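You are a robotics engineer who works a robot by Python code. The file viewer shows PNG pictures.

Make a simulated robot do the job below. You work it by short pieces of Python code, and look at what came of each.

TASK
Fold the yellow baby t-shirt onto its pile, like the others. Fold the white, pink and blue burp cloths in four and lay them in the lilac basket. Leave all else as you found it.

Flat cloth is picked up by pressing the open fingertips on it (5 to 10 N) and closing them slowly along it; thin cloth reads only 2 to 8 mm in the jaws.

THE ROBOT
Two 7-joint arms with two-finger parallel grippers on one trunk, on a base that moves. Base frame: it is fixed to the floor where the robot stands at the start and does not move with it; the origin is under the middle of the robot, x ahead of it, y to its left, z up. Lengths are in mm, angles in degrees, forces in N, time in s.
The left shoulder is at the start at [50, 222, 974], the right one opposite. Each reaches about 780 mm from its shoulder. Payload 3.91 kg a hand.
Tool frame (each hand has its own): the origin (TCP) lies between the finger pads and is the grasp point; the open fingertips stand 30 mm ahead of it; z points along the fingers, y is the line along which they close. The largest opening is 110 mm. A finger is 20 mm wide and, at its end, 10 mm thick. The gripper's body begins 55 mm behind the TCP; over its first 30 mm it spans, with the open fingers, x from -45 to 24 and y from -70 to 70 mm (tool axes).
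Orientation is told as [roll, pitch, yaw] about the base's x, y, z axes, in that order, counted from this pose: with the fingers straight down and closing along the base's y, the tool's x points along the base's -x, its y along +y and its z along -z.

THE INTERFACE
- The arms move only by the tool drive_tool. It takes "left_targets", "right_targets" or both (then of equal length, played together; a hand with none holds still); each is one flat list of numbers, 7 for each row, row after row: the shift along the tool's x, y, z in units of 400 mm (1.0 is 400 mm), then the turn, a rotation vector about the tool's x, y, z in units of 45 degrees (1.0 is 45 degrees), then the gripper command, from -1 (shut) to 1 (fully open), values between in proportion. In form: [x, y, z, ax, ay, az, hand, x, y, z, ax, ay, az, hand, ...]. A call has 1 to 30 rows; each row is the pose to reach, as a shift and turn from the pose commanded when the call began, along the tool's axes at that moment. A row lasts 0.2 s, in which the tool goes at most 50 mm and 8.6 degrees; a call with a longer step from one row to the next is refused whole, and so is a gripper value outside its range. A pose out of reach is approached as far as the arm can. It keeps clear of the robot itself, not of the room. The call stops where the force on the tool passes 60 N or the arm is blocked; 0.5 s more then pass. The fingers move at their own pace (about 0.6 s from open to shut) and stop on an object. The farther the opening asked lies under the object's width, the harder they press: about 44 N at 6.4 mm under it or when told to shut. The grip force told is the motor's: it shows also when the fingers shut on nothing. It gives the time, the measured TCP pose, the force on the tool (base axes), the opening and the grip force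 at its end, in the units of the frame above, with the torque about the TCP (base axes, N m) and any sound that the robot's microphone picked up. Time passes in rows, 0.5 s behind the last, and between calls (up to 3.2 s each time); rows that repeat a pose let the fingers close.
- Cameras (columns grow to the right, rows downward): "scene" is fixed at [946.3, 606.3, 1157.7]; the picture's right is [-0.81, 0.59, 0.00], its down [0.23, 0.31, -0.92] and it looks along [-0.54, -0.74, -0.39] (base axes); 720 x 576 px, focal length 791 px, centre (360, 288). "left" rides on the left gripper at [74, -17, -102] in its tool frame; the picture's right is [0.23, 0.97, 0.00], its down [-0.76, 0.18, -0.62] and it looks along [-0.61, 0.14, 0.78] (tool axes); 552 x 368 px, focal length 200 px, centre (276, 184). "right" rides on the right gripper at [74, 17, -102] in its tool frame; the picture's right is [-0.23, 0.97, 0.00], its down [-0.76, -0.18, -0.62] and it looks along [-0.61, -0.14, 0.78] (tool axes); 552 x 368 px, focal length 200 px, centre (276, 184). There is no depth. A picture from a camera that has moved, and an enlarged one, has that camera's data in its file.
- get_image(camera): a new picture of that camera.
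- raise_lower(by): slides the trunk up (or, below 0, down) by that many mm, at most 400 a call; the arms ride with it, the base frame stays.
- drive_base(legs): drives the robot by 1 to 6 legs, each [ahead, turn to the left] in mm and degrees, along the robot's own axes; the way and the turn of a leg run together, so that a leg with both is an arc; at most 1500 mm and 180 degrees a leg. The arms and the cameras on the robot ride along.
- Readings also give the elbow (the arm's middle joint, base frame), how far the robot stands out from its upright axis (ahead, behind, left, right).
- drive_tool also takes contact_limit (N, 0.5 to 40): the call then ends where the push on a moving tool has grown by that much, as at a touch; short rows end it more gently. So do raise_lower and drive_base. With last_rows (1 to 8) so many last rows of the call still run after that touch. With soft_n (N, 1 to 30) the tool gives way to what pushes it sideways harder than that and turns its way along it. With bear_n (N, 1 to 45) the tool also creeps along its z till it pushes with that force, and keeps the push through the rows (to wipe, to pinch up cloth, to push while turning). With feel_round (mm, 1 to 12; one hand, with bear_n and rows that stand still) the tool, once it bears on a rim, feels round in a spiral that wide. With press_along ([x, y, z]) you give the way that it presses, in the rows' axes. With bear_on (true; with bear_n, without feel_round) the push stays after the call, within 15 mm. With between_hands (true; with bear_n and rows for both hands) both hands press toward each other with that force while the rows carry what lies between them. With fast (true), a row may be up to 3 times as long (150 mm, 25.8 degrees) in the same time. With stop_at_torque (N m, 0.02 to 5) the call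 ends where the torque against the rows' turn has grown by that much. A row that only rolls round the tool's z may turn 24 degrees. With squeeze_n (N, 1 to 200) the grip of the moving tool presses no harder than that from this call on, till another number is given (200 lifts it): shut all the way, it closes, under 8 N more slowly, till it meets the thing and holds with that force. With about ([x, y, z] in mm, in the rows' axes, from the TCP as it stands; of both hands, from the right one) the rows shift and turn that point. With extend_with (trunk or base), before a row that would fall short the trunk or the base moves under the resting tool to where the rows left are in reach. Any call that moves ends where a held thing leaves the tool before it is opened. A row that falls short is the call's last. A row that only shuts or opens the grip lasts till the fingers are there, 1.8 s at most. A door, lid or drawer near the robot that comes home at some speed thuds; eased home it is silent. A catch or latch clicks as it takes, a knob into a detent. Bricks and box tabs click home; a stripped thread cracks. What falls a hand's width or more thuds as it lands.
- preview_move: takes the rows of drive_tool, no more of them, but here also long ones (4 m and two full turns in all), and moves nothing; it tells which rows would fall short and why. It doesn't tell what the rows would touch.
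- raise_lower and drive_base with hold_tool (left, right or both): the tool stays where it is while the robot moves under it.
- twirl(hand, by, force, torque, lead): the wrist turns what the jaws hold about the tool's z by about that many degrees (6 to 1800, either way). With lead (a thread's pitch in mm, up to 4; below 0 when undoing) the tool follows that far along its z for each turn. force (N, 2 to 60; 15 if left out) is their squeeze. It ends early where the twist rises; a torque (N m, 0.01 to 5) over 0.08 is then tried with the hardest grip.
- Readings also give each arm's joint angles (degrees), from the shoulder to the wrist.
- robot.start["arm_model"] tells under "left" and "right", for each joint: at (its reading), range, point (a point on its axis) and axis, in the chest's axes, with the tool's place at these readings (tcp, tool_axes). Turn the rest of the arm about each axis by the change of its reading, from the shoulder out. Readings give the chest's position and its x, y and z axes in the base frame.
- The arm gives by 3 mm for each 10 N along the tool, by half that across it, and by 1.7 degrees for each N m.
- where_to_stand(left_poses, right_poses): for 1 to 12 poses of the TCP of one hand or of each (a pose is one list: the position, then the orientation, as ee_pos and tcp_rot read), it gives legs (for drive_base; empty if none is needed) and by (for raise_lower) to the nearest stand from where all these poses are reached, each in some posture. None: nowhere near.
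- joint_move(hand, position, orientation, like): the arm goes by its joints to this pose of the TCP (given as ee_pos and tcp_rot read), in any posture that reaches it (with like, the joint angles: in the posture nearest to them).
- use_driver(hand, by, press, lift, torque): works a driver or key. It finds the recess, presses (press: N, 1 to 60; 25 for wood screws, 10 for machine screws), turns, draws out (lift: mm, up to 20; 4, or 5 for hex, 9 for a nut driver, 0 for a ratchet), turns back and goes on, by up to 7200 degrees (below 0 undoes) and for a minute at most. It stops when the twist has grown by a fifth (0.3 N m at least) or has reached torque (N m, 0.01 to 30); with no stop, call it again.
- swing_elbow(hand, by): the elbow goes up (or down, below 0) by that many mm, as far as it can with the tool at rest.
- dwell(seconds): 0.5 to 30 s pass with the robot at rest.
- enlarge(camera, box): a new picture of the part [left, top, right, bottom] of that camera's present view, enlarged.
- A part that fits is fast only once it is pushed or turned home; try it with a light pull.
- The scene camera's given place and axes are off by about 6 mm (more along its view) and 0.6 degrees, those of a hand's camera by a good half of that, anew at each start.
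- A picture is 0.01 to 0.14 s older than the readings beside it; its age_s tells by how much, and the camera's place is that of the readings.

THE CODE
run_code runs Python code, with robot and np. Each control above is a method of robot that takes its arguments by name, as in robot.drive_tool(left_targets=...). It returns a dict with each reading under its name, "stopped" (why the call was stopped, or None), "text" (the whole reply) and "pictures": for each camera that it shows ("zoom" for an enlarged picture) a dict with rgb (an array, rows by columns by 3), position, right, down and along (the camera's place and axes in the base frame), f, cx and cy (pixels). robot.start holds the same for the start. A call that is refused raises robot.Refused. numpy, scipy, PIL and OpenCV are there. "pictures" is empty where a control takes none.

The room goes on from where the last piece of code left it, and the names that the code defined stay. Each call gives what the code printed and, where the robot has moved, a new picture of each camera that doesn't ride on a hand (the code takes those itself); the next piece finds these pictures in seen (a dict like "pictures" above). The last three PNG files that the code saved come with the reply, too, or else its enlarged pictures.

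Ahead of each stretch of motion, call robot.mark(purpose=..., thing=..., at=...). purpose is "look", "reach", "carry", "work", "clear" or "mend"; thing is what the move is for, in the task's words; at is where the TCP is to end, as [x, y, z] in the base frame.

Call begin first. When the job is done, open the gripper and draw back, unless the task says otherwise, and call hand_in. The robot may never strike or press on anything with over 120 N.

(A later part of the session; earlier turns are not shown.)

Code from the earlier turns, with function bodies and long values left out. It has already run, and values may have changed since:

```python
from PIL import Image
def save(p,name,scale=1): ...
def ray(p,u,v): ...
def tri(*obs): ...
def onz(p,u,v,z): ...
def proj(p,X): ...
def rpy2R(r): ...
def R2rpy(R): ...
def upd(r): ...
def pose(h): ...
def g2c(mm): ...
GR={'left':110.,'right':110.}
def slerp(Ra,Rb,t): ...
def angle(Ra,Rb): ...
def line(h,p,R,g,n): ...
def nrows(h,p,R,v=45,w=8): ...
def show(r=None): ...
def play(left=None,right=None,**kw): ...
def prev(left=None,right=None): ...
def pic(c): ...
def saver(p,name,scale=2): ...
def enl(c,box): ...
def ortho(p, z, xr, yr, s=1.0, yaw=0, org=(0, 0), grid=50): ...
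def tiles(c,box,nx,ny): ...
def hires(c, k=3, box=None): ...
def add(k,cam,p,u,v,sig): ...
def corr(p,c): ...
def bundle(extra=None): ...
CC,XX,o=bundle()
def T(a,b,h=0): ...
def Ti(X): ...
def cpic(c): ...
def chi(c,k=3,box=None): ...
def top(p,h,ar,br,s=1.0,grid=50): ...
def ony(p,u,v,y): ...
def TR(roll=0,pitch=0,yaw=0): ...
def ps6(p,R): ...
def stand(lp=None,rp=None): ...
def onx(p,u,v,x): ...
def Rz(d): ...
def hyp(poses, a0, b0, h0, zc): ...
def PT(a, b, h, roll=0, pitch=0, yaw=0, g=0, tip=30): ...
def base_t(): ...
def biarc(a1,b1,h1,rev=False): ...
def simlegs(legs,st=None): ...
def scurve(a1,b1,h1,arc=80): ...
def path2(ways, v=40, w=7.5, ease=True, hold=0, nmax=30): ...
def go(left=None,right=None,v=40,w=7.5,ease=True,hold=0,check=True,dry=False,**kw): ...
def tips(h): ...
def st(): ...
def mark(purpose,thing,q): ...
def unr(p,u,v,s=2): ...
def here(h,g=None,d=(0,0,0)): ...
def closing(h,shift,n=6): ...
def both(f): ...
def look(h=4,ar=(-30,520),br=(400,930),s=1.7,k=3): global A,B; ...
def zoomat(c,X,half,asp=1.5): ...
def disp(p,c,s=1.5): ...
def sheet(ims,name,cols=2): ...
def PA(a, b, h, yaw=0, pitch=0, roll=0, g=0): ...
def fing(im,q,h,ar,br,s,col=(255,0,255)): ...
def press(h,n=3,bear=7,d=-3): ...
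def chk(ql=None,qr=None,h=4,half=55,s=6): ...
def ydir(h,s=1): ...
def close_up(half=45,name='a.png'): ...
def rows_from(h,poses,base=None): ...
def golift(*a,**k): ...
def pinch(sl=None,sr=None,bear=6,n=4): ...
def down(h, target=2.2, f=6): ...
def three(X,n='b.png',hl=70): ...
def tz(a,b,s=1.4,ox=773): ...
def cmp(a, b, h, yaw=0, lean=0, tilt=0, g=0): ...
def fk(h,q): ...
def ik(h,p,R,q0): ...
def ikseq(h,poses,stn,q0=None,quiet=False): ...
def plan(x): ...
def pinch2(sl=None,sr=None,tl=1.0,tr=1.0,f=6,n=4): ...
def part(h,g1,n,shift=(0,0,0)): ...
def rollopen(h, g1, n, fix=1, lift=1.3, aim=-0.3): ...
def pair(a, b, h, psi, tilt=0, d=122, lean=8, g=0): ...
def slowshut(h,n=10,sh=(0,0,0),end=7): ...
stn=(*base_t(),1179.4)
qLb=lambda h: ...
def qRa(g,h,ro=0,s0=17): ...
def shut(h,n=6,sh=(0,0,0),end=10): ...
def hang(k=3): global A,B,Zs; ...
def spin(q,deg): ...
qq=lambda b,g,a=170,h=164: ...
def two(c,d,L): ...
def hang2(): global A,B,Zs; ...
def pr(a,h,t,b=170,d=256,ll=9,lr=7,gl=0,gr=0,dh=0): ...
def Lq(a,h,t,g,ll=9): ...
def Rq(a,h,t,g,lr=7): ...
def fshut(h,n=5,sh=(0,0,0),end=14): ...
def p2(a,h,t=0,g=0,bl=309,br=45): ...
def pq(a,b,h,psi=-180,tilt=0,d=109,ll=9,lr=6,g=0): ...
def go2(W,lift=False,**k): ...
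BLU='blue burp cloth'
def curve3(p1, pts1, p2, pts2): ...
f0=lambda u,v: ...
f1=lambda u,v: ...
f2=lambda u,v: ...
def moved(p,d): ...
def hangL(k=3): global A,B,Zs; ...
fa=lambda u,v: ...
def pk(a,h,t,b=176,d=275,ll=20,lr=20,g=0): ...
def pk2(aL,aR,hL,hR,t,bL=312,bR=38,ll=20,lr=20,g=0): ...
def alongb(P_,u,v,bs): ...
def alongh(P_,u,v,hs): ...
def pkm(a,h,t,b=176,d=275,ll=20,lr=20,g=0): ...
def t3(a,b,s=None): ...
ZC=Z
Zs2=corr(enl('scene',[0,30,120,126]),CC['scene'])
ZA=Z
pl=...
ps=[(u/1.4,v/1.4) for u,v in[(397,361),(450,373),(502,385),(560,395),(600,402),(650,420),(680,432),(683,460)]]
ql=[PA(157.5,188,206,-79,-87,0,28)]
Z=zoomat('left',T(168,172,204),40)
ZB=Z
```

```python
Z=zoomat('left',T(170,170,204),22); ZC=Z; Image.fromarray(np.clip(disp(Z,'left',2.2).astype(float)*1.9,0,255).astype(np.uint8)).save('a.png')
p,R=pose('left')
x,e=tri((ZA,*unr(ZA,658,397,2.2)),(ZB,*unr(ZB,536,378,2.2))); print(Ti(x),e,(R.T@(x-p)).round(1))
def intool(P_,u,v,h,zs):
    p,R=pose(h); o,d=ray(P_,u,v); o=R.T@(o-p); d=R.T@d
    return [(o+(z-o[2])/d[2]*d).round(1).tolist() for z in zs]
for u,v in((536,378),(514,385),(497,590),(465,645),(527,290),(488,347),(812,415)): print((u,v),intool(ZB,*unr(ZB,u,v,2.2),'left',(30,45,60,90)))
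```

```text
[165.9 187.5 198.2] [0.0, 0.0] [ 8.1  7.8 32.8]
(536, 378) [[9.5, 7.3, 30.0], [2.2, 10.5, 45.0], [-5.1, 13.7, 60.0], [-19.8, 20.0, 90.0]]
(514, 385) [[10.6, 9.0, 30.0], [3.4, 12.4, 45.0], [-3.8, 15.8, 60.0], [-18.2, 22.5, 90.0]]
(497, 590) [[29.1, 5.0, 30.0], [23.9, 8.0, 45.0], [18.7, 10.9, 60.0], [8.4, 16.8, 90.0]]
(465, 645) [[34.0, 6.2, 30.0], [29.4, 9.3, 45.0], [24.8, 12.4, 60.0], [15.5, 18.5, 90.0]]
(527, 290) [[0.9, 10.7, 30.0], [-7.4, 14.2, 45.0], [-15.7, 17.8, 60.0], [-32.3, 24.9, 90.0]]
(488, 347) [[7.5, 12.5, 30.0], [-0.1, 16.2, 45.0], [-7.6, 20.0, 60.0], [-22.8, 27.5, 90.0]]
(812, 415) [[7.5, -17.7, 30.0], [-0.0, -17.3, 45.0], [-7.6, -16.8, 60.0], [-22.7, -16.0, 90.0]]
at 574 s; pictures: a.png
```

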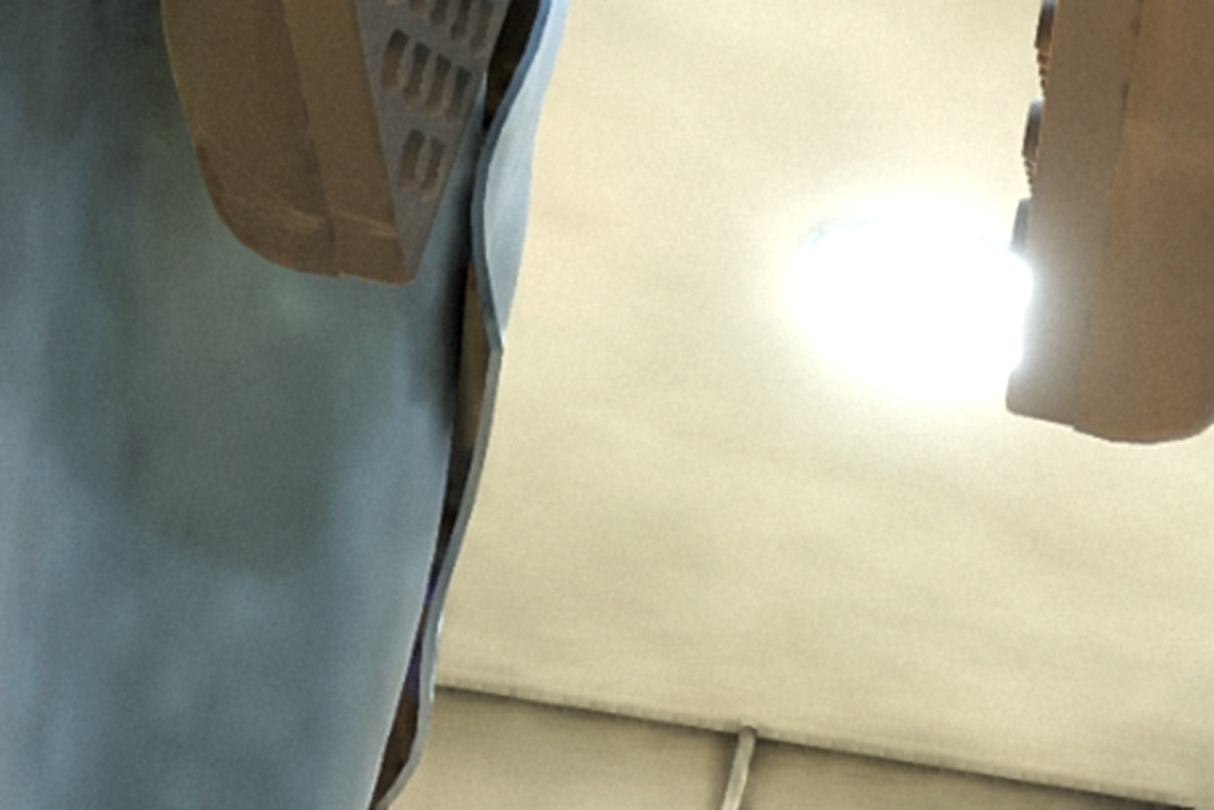

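```python
def tmove(h,d,g=None):
    p,R=pose(h); return (p+R@np.array(d,float),R,GR[h] if g is None else g)
play(left=[tmove('left',(1,3,3)),tmove('left',(2,5,10)),tmove('left',(2,5.5,18))]); st()
p,R=pose('left')
Z=zoomat('left',p+R@np.array([0,8,28.]),28); ZC=Z; Image.fromarray(np.clip(disp(Z,'left',2.2).astype(float)*1.9,0,255).astype(np.uint8)).save('a.png')
```

```text
left tip [166.2 171.7 203.7] rpy [ -2.8 -87.3 -76.1] F [-0.3, 1.1, 1.3] open 27.9 gf 0.0 J [13, 51, -26, 119, 128, -45, -72]
right tip [200.1 164.4 429.6] rpy [ 1.000e-01 -9.900e+00 -1.652e+02] F [1.6, 0.4, -0.2] open 1.6 gf 43.7 J [136, -13, -116, 40, -29, 112, 39]
t 575.4 chest z 1180.1
at 576 s; pictures: scene, a.png
```

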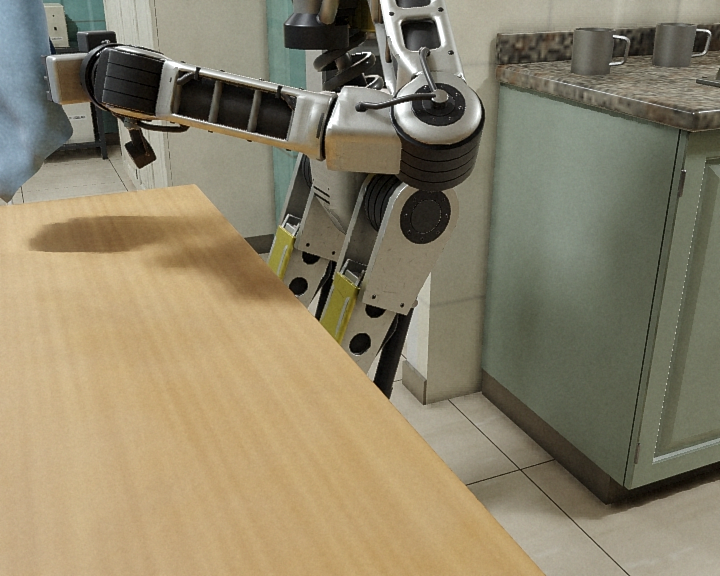

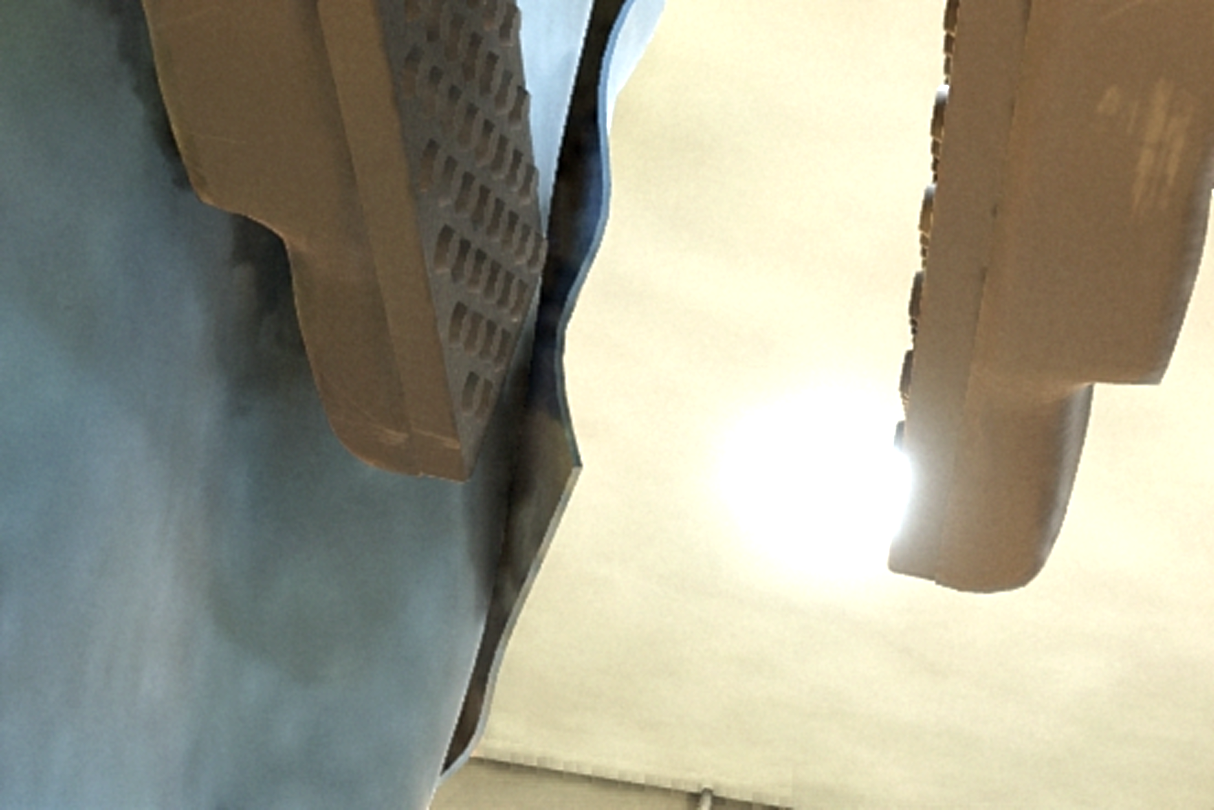

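```python
Z=zoomat('left',p+R@np.array([0,8,28.]),28); ZC=Z; Image.fromarray(np.clip(disp(Z,'left',2.2).astype(float)*1.9,0,255).astype(np.uint8)).save('a.png')
for u,v in((580,468),(560,340),(607,200),(505,640),(468,480),(545,245),(890,568)): print((u,v),intool(ZC,*unr(ZC,u,v,2.2),'left',(20,30,40,50)))
print(alongh(ZC,*unr(ZC,580,468,2.2),(198,201,204)))
B=chi('right',3); Image.fromarray(B['rgb'][100:650,400:1100]).save('b.png')
```

```text
(580, 468) [[9.6, 3.0, 20.0], [4.3, 5.0, 30.0], [-0.9, 6.9, 40.0], [-6.2, 8.9, 50.0]]
(560, 340) [[0.3, 7.0, 20.0], [-5.7, 9.2, 30.0], [-11.7, 11.5, 40.0], [-17.7, 13.8, 50.0]]
(607, 200) [[-11.9, 6.9, 20.0], [-18.9, 9.1, 30.0], [-25.8, 11.4, 40.0], [-32.8, 13.6, 50.0]]
(505, 640) [[22.3, 4.4, 20.0], [18.1, 6.5, 30.0], [13.8, 8.5, 40.0], [9.6, 10.6, 50.0]]
(468, 480) [[12.1, 10.0, 20.0], [7.0, 12.5, 30.0], [2.0, 15.0, 40.0], [-3.1, 17.5, 50.0]]
(545, 245) [[-7.1, 10.1, 20.0], [-13.7, 12.7, 30.0], [-20.3, 15.2, 40.0], [-26.8, 17.7, 50.0]]
(890, 568) [[12.1, -18.1, 20.0], [7.1, -17.9, 30.0], [2.0, -17.6, 40.0], [-3.0, -17.3, 50.0]]
[array([169.9, 175.6, 198. ]), array([172.4, 169.5, 201. ]), array([174.8, 163.4, 204. ])]
at 578 s; pictures: a.png, b.png
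```

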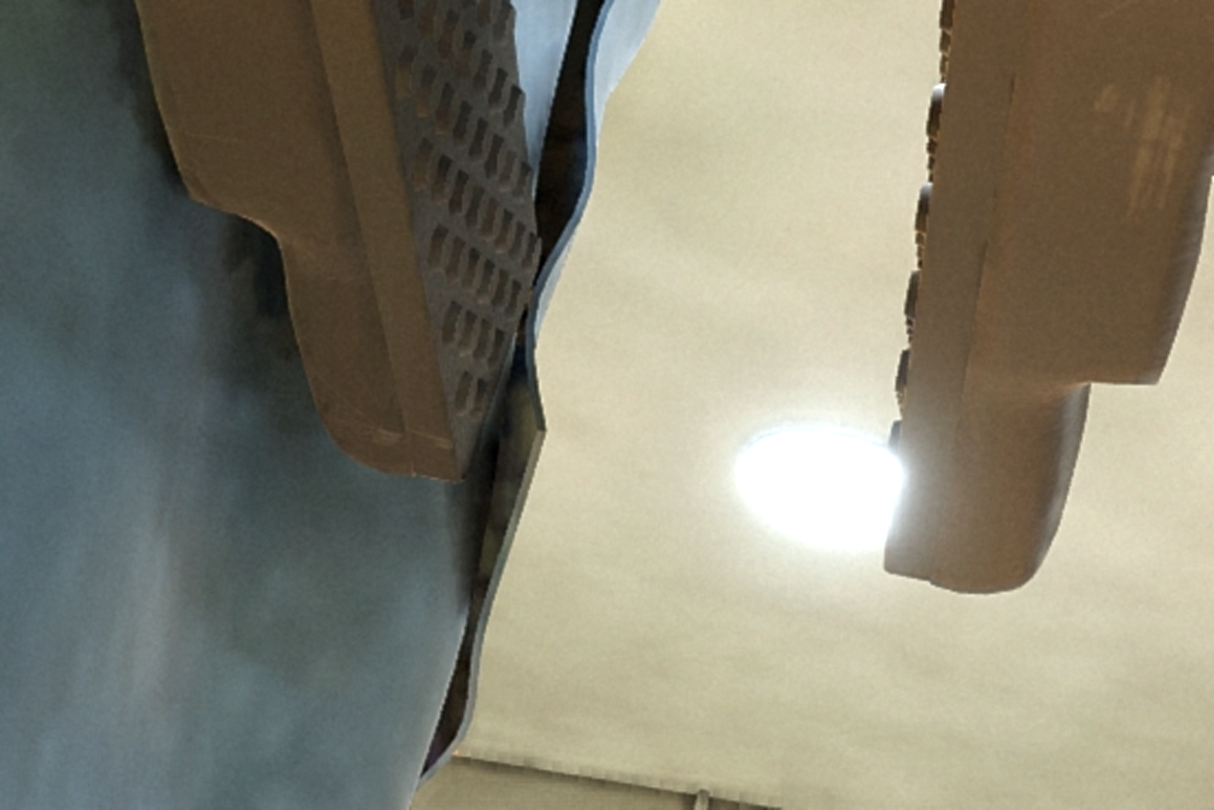

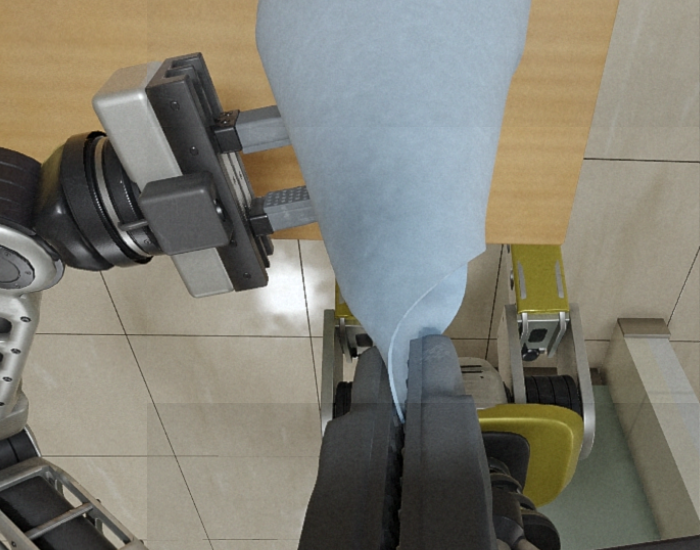

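```python
play(left=[tmove('left',(0,1,9)),tmove('left',(-1,2,20)),tmove('left',(-1.5,2.5,28))]); st()
p,R=pose('left')
Z=zoomat('left',p+R@np.array([0,8,22.]),30); ZC=Z; Image.fromarray(np.clip(disp(Z,'left',2.2).astype(float)*1.9,0,255).astype(np.uint8)).save('a.png')
```

```text
left tip [174.3 144.5 203.5] rpy [ -4.2 -87.2 -74.7] F [-0.6, 1.0, -0.3] open 27.9 gf 0.0 J [18, 47, -32, 118, 122, -42, -68]
right tip [200.1 164.5 429.6] rpy [ 1.000e-01 -9.900e+00 -1.652e+02] F [1.5, 0.4, -0.2] open 1.6 gf 43.8 J [136, -13, -116, 40, -29, 112, 39]
t 578.9 chest z 1180.1
at 579 s; pictures: scene, a.png
```

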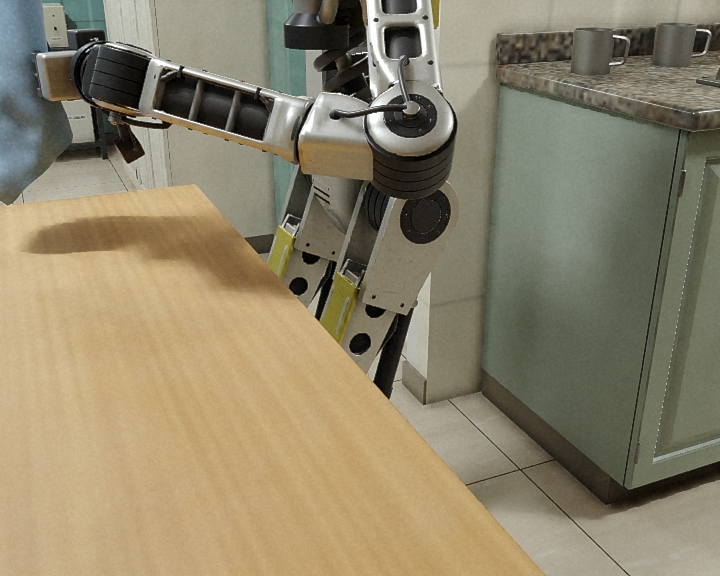

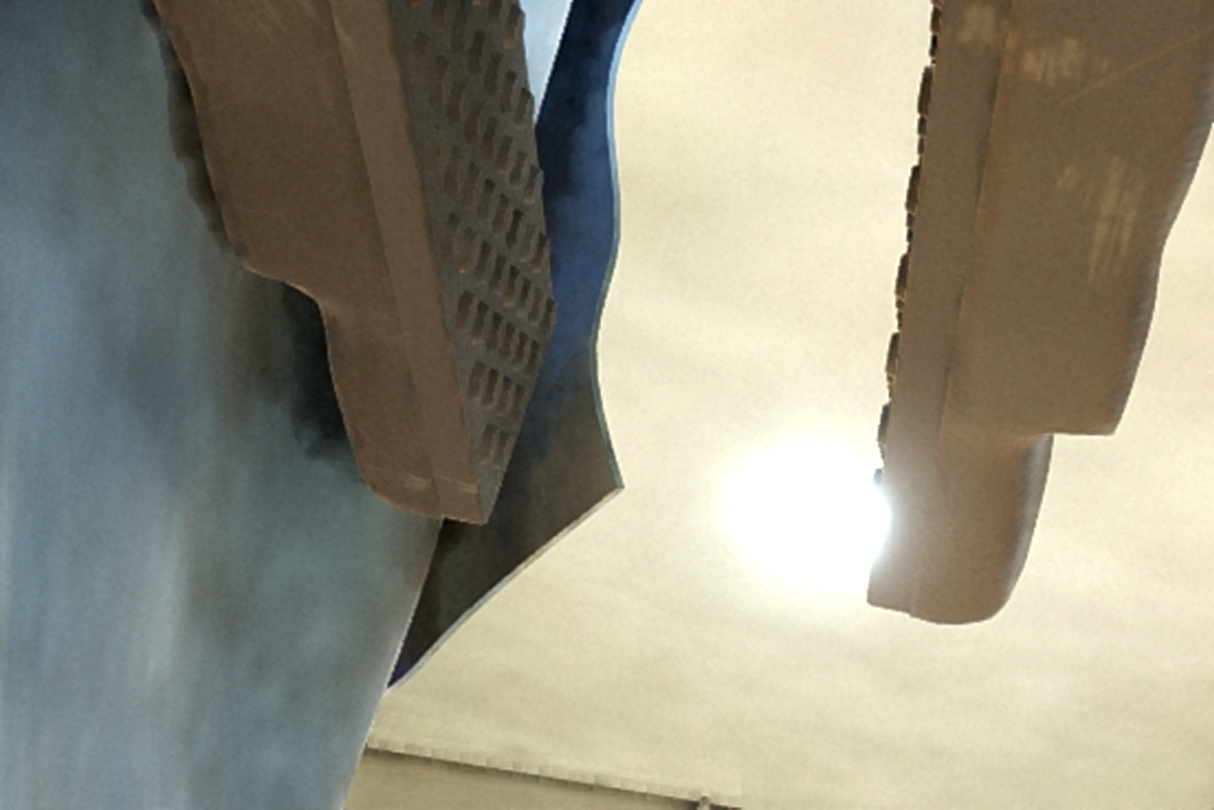

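```python
for u,v in((623,488),(598,350),(390,685)): print((u,v),intool(ZC,*unr(ZC,u,v,2.2),'left',(10,20,30,40,50)))
play(left=[tmove('left',(1,-3,0)),tmove('left',(2,-7,0))]); st()
p,R=pose('left')
Z=zoomat('left',p+R@np.array([0,8,22.]),30); ZC=Z; Image.fromarray(np.clip(disp(Z,'left',2.2).astype(float)*1.9,0,255).astype(np.uint8)).save('a.png')
```

```text
(623, 488) [[12.8, -0.8, 10.0], [7.4, 1.1, 20.0], [1.9, 2.9, 30.0], [-3.5, 4.7, 40.0], [-9.0, 6.5, 50.0]]
(598, 350) [[2.4, 3.8, 10.0], [-3.9, 6.0, 20.0], [-10.3, 8.2, 30.0], [-16.6, 10.4, 40.0], [-23.0, 12.6, 50.0]]
(390, 685) [[29.8, 10.0, 10.0], [25.8, 12.7, 20.0], [21.8, 15.4, 30.0], [17.8, 18.2, 40.0], [13.8, 20.9, 50.0]]
left tip [167.4 143.4 201.6] rpy [ -2.2 -87.3 -76.7] F [0.8, 1.2, -0.3] open 27.9 gf 0.1 J [17, 48, -32, 120, 123, -40, -69]
right tip [200.1 164.4 429.5] rpy [ 1.000e-01 -9.900e+00 -1.652e+02] F [1.4, 0.4, -0.2] open 1.6 gf 43.5 J [136, -13, -116, 39, -29, 112, 39]
t 582.0 chest z 1179.4
at 582 s; pictures: scene, a.png
```

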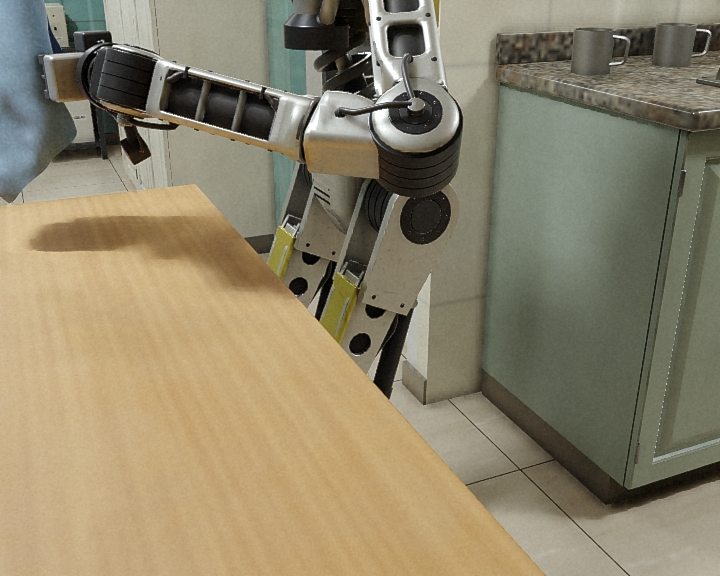

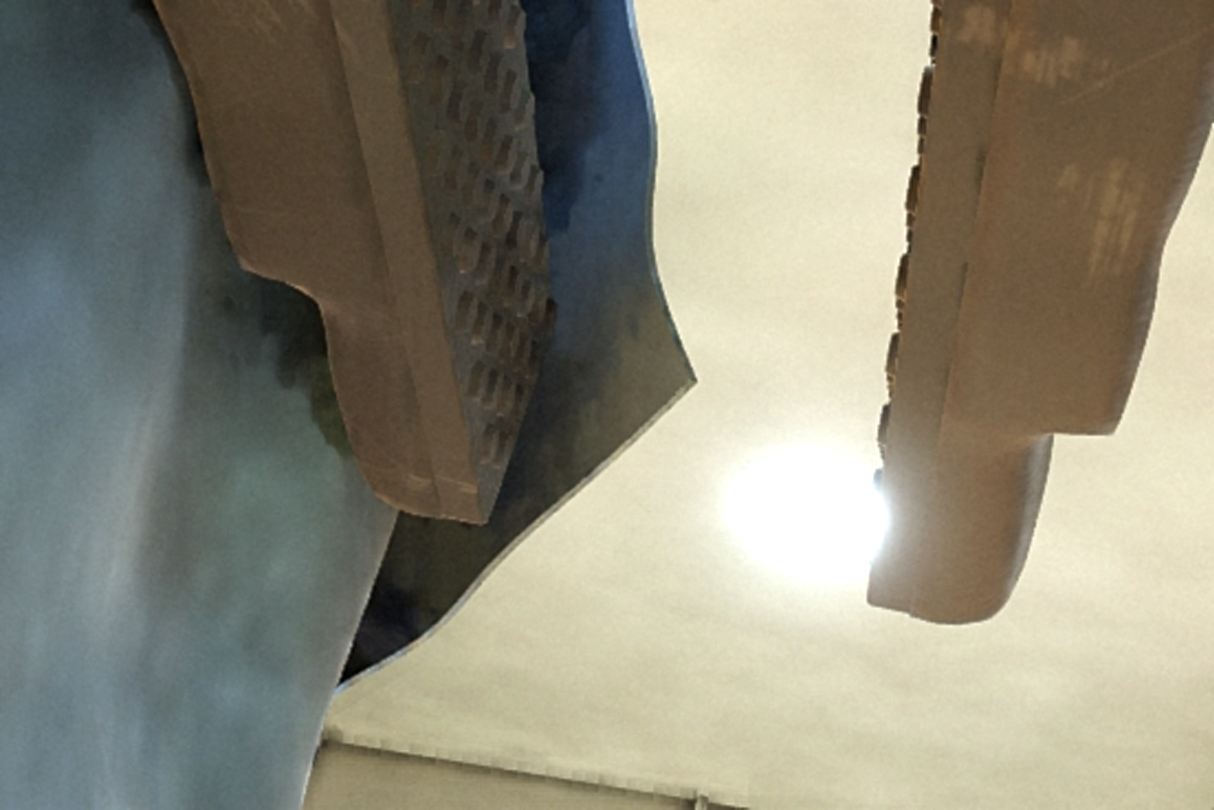

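```python
Z=zoomat('left',p+R@np.array([0,8,22.]),30); ZC=Z; Image.fromarray(np.clip(disp(Z,'left',2.2).astype(float)*1.9,0,255).astype(np.uint8)).save('a.png')
for u,v in((696,379),(655,270),(510,548)): print((u,v),intool(ZC,*unr(ZC,u,v,2.2),'left',(0,10,20,30,40)))
Zs=corr(enl('scene',[0,20,125,120]),CC['scene']); Image.fromarray(disp(Zs,'scene',1.2)).save('c.png')
```

```text
(696, 379) [[9.6, -4.8, 0.0], [3.4, -3.2, 10.0], [-2.9, -1.7, 20.0], [-9.2, -0.1, 30.0], [-15.4, 1.5, 40.0]]
(655, 270) [[1.8, -0.1, -0.0], [-5.2, 1.9, 10.0], [-12.2, 3.9, 20.0], [-19.2, 5.9, 30.0], [-26.2, 7.9, 40.0]]
(510, 548) [[23.9, 3.3, 0.0], [19.0, 5.7, 10.0], [14.1, 8.0, 20.0], [9.2, 10.4, 30.0], [4.2, 12.7, 40.0]]
at 583 s; pictures: a.png, c.png
```

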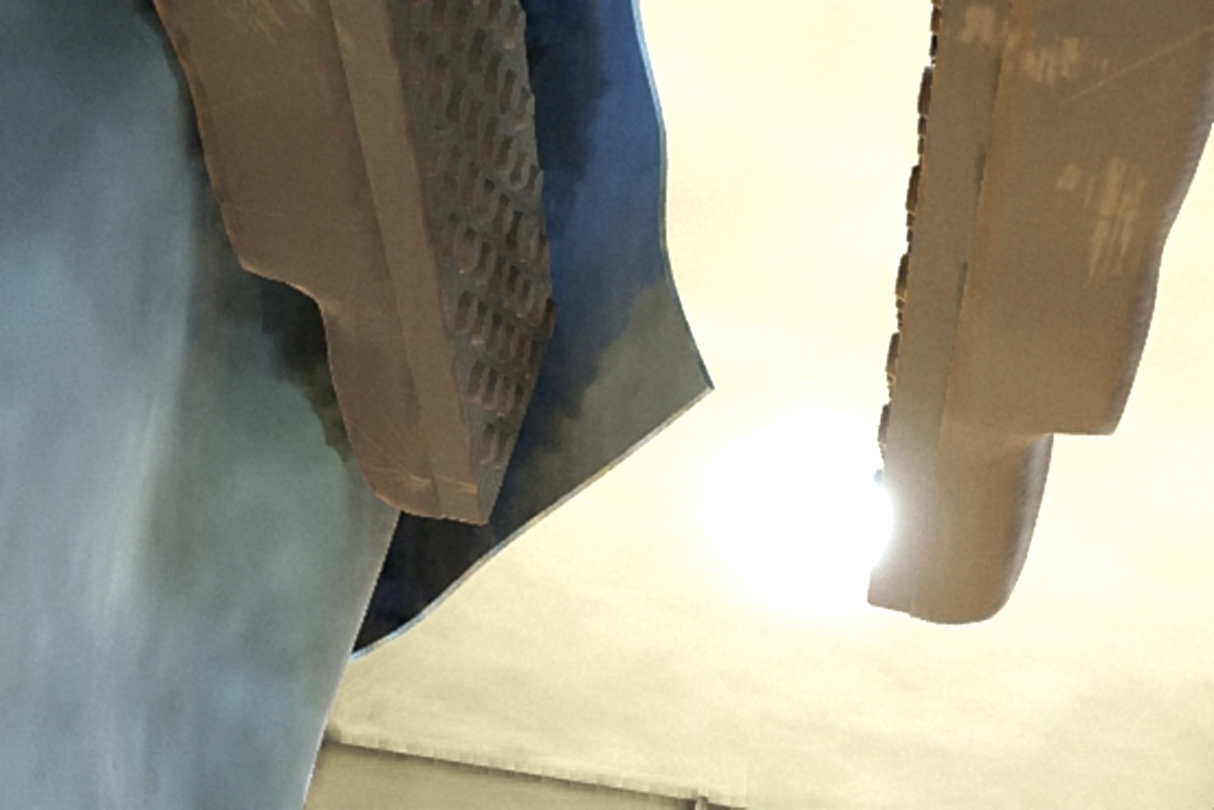

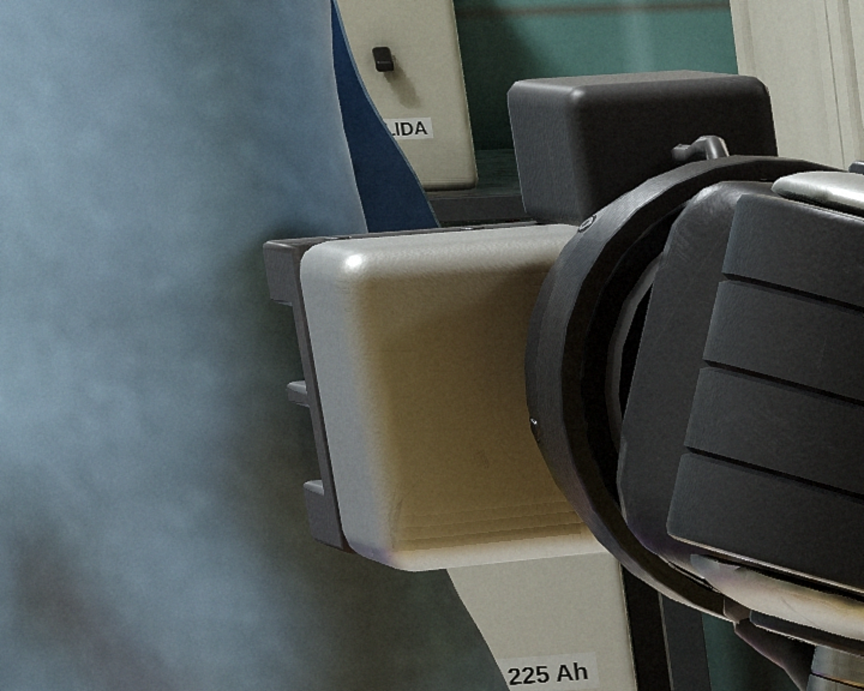

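```python
q=tmove('left',(0,-3,9),0); mark('work',BLU,q)
play(left=[tmove('left',(0,-2,6),27),tmove('left',(0,-3,9),27),q,q]); st()
p,R=pose('left')
Z=zoomat('left',p+R@np.array([0,0,22.]),30); ZC=Z; Image.fromarray(np.clip(disp(Z,'left',2.2).astype(float)*1.9,0,255).astype(np.uint8)).save('a.png')
```

```text
left tip [166.3 134.6 201.6] rpy [ -2.7 -87.3 -76.2] F [1.0, 2.7, -0.2] open 1.2 gf 43.7 J [18, 48, -34, 120, 121, -39, -68]
right tip [200.1 164.4 429.5] rpy [ 1.000e-01 -9.900e+00 -1.652e+02] F [1.4, 0.3, -0.2] open 1.6 gf 44.2 J [136, -13, -116, 39, -29, 112, 39]
t 584.2 chest z 1179.4
at 585 s; pictures: scene, a.png
```

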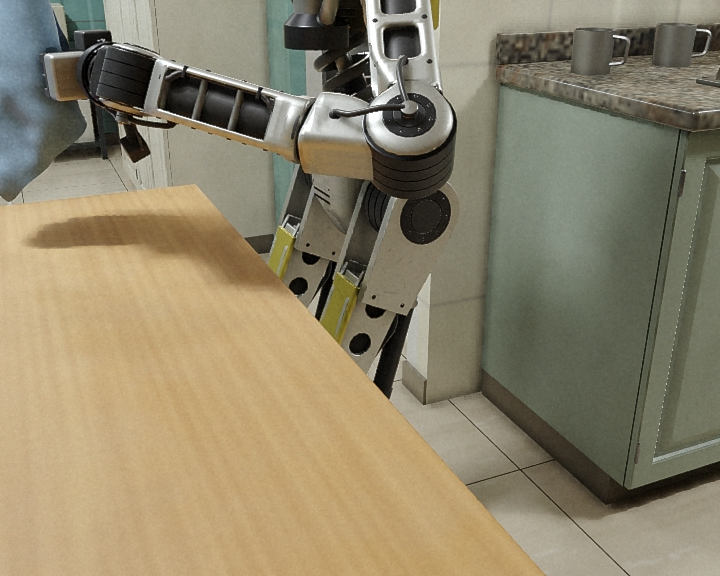

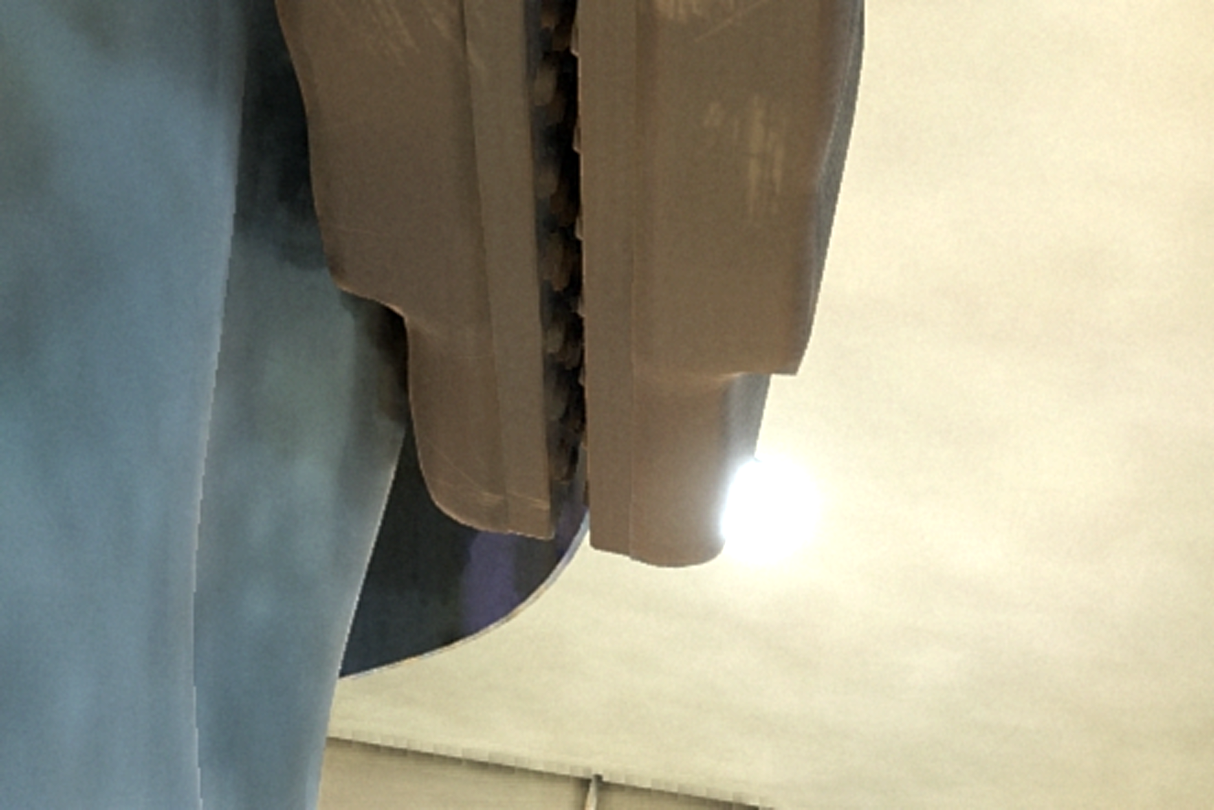

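```python
WR=[PA(205,150,428,-205,-10),PA(215,115,405,-245,-12),PA(222,78,368,-275,-16),PA(225,56,335,-285,-20)]
WL=[PA(155,215,222,-80,-80),PA(180,285,255,-85,-62),PA(212,298,298,-90,-40),PA(225,296,335,-90,-22)]
ikseq('right',WR,stn); ikseq('left',WL,stn)
for l,r_ in zip(WL,WR): print(np.linalg.norm(l[0]+30*l[1][:,2]-r_[0]-30*r_[1][:,2]).round())
go(left=WL,right=WR,dry=True,v=26,w=7)
```

```text
right 0 [205. 150. 428.] [ 137   -4 -115   50  -28  104   80] 
  right 1 [215. 115. 405.] [ 138   10 -114   70  -32   90  121] 
  right 2 [222.  78. 368.] [ 140   22 -118   88  -36   75  150] 
  right 3 [225.  56. 335.] [ 142   29 -123   99  -40   64  159] 
  left 0 [155. 215. 222.] [ 11  56 -15 121 125 -54 -63] 
  left 1 [180. 285. 255.] [ 33  61 -18 110 123 -78 -53] 
  left 2 [212. 298. 298.] [ 72  55 -44  98 115 -96 -45] 
  left 3 [225. 296. 335.] [ 103   49  -73   91  116 -100  -42] 
222.0
229.0
231.0
240.0
PREVIEW (22 rows): every row is in reach
at 585 s; pictures: scene
```

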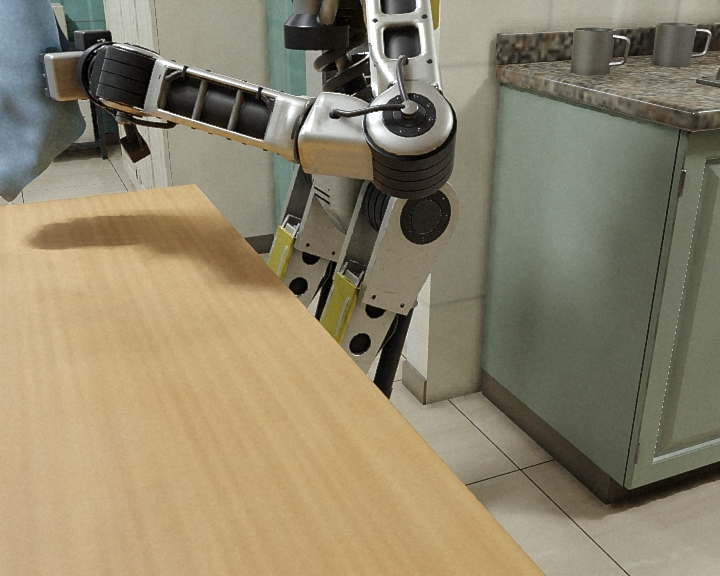

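```python
WR=[PA(205,150,424,-205,-10),PA(215,120,400,-245,-12),PA(222,84,366,-272,-16),PA(225,64,335,-280,-20)]
WL=[PA(157,210,226,-80,-80),PA(182,277,262,-85,-62),PA(212,290,302,-90,-40),PA(225,288,335,-90,-22)]
for l,r_ in zip(WL,WR): print(np.linalg.norm(l[0]+30*l[1][:,2]-r_[0]-30*r_[1][:,2]).round())
mark('work',BLU,WL[-1])
go(left=WL,right=WR,v=26,w=6.5); st(); hang2()
```

```text
212.0
212.0
216.0
224.0
left tip [224.9 287.7 335.3] rpy [  0.2 -22.1 -89.9] F [0.2, 0.6, -1.7] open 1.2 gf 44.3 J [90, 45, -54, 93, 108, -109, -37]
right tip [224.6  64.5 335.2] rpy [  0.2 -20.2  79.9] F [1.1, 1.5, 1.6] open 1.6 gf 43.9 J [147, 24, -131, 97, -30, 61, 148]
t 590.7 chest z 1180.0
at 592 s; pictures: scene, b.png, a.png, c.png
```

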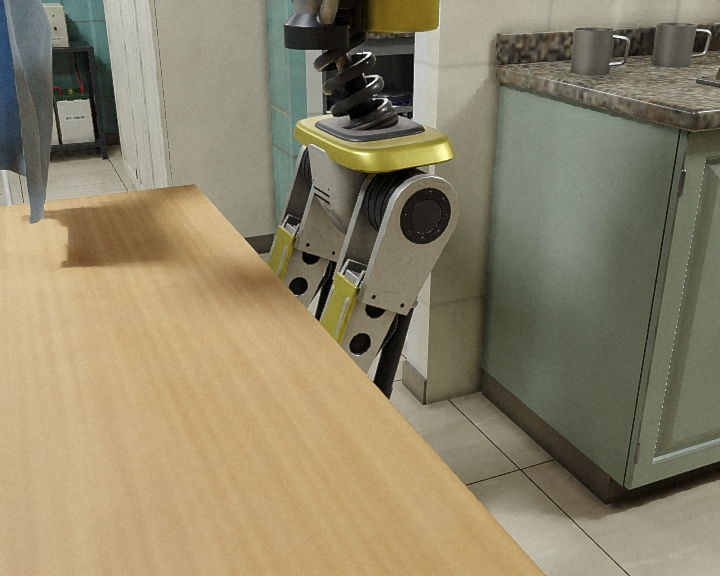

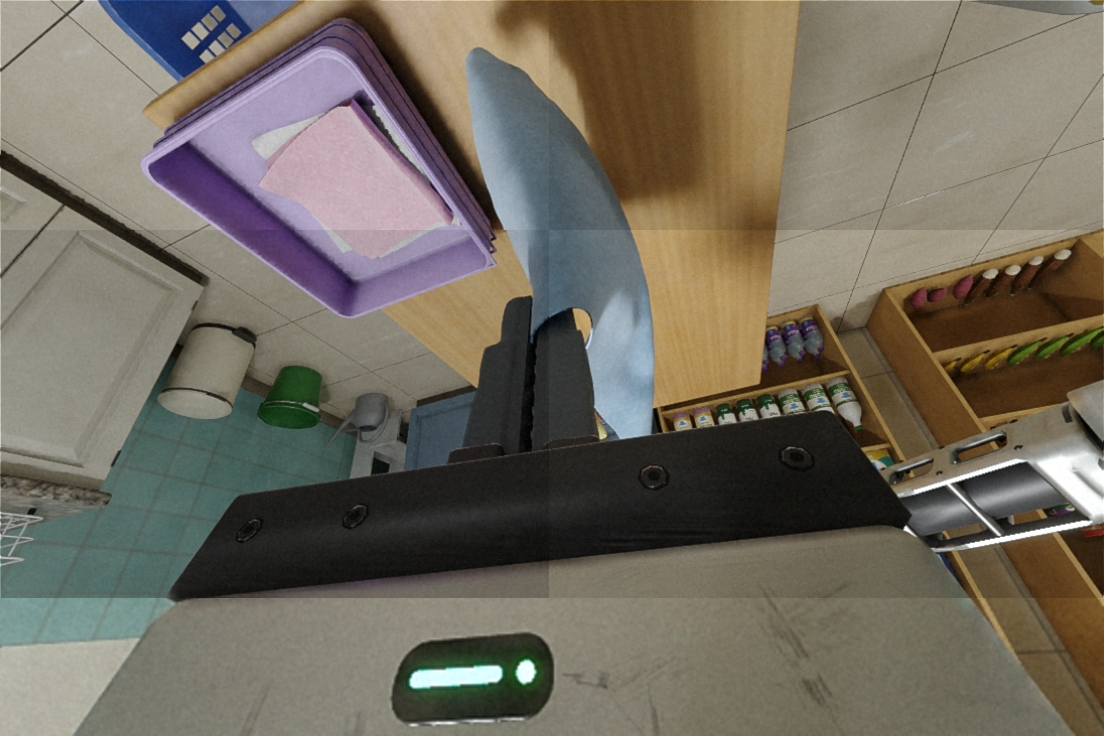

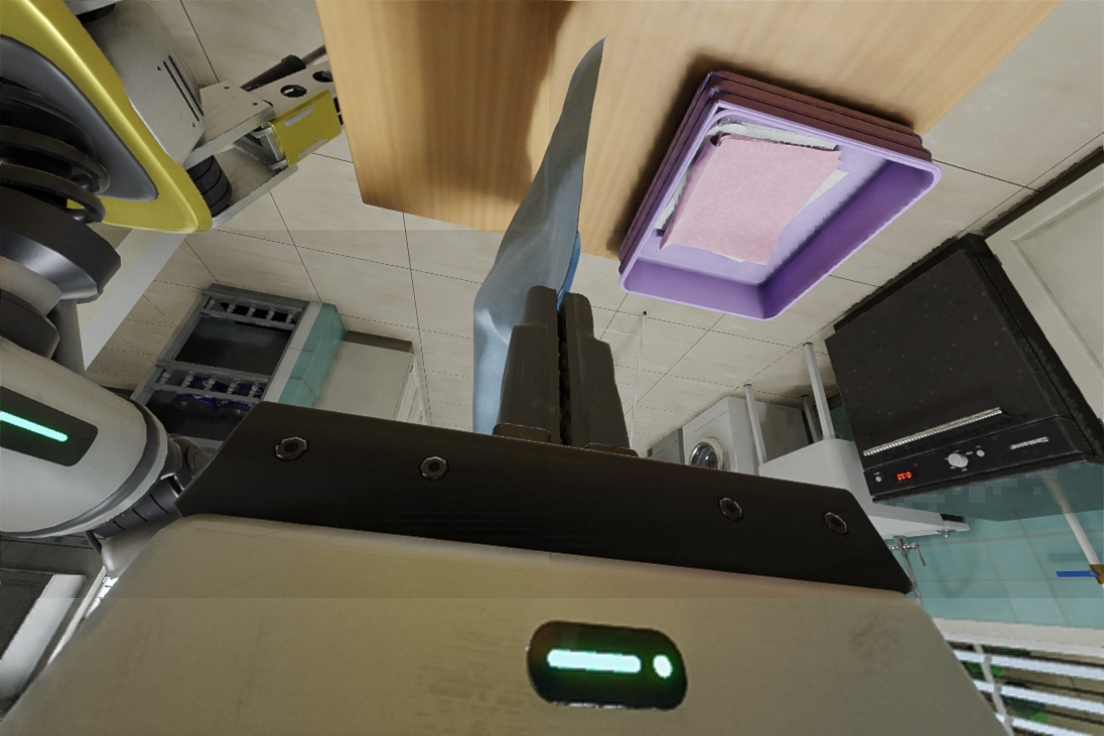

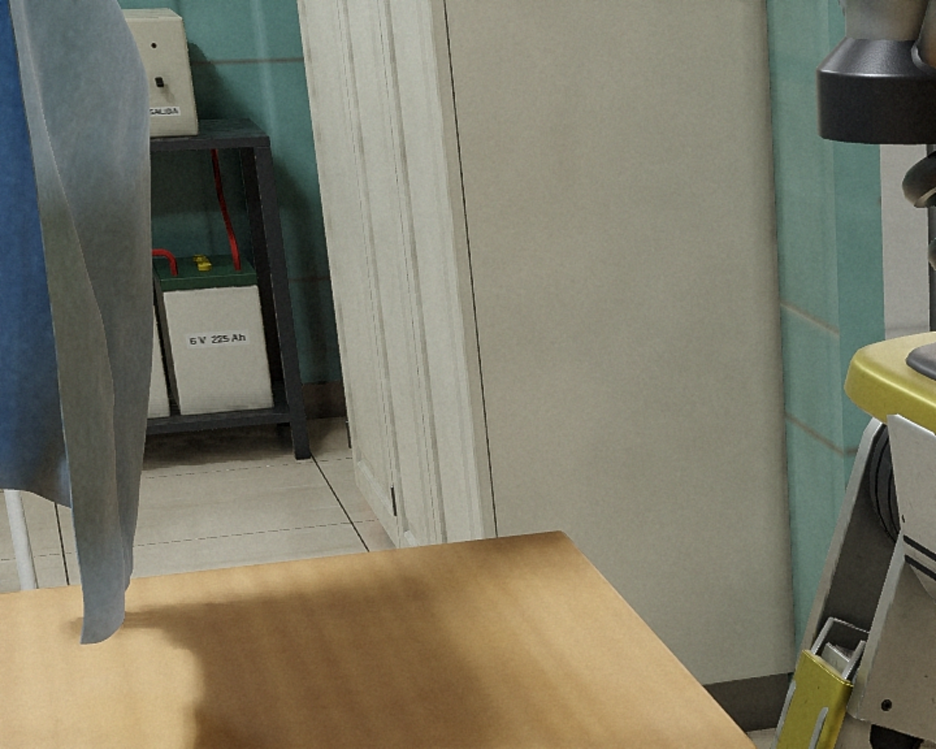

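```python
def pkb(a,h,t,b=176,d=246,ll=20,lr=25,g=0,yr=-285): return cmp(a,b+d/2,h,-90,-ll,t,g),cmp(a,b-d/2,h,yr,lr,t,g)
seq=[pkb(*x) for x in[(225,335,0),(290,308,5),(305,288,8),(262,258,8),(190,195,8),(120,135,5),(50,100,-20),(125,118,-18),(185,86,-18),(238,24,-18)]]
ikseq('right',[s[1] for s in seq],stn)
go2(seq[:1],dry=True)
```

```text
right 0 [225.  53. 335.] [ 137   -6 -131   67  -39  103  156] 
  right 1 [290.  53. 308.] [ 126   -7 -127   54  -52  103  153] 
  right 2 [305.  53. 288.] [ 123   -6 -125   54  -58  101  156] 
  right 3 [262.  53. 258.] [ 127   -3 -127   72  -54   93  165] 
  right 4 [190.  53. 195.] [ 139  -12 -141   93  -37   70  170] 
  right 5 [120.  53. 135.] [ 143  -21 -144  106  -27   55  170] MISS 2 2
  right 6 [ 50.  53. 100.] [ 122  -13 -138  101  -29   68  169] 
  right 7 [125.  53. 118.] [ 116   -6 -135   87  -38   82  166] 
  right 8 [185.  53.  86.] [ 102   -5 -130   69  -51   92  162] 
  right 9 [238.  53.  24.] [  84   -9 -122   41  -67  100  151] 
PREVIEW (8 rows): every row is in reach
at 592 s; pictures: scene
```

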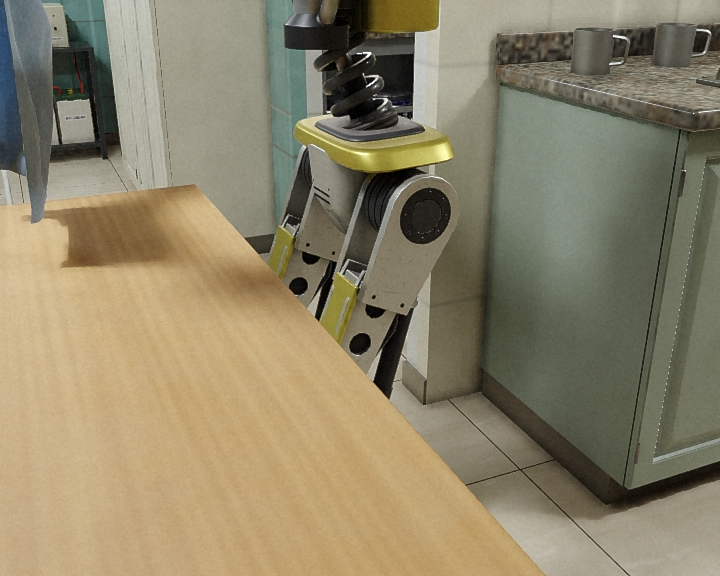

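```python
W=[pkb(228,330,0)]
mark('work',BLU,W[-1][1])
go2(W,v=20,w=6.5); st(); hang2()
```

```text
left tip [228.6 298.6 329.8] rpy [  0.1 -19.7 -90.2] F [-0.5, 1.1, -0.2] open 1.2 gf 43.9 J [96, 47, -63, 92, 110, -106, -40]
right tip [227.8  52.8 329.5] rpy [-0.1 25.3 74.8] F [0.8, 0.2, -0.6] open 1.6 gf 44.2 J [139, -8, -136, 67, -34, 100, 153]
t 594.7 chest z 1179.8
at 595 s; pictures: scene, b.png, a.png, c.png
```

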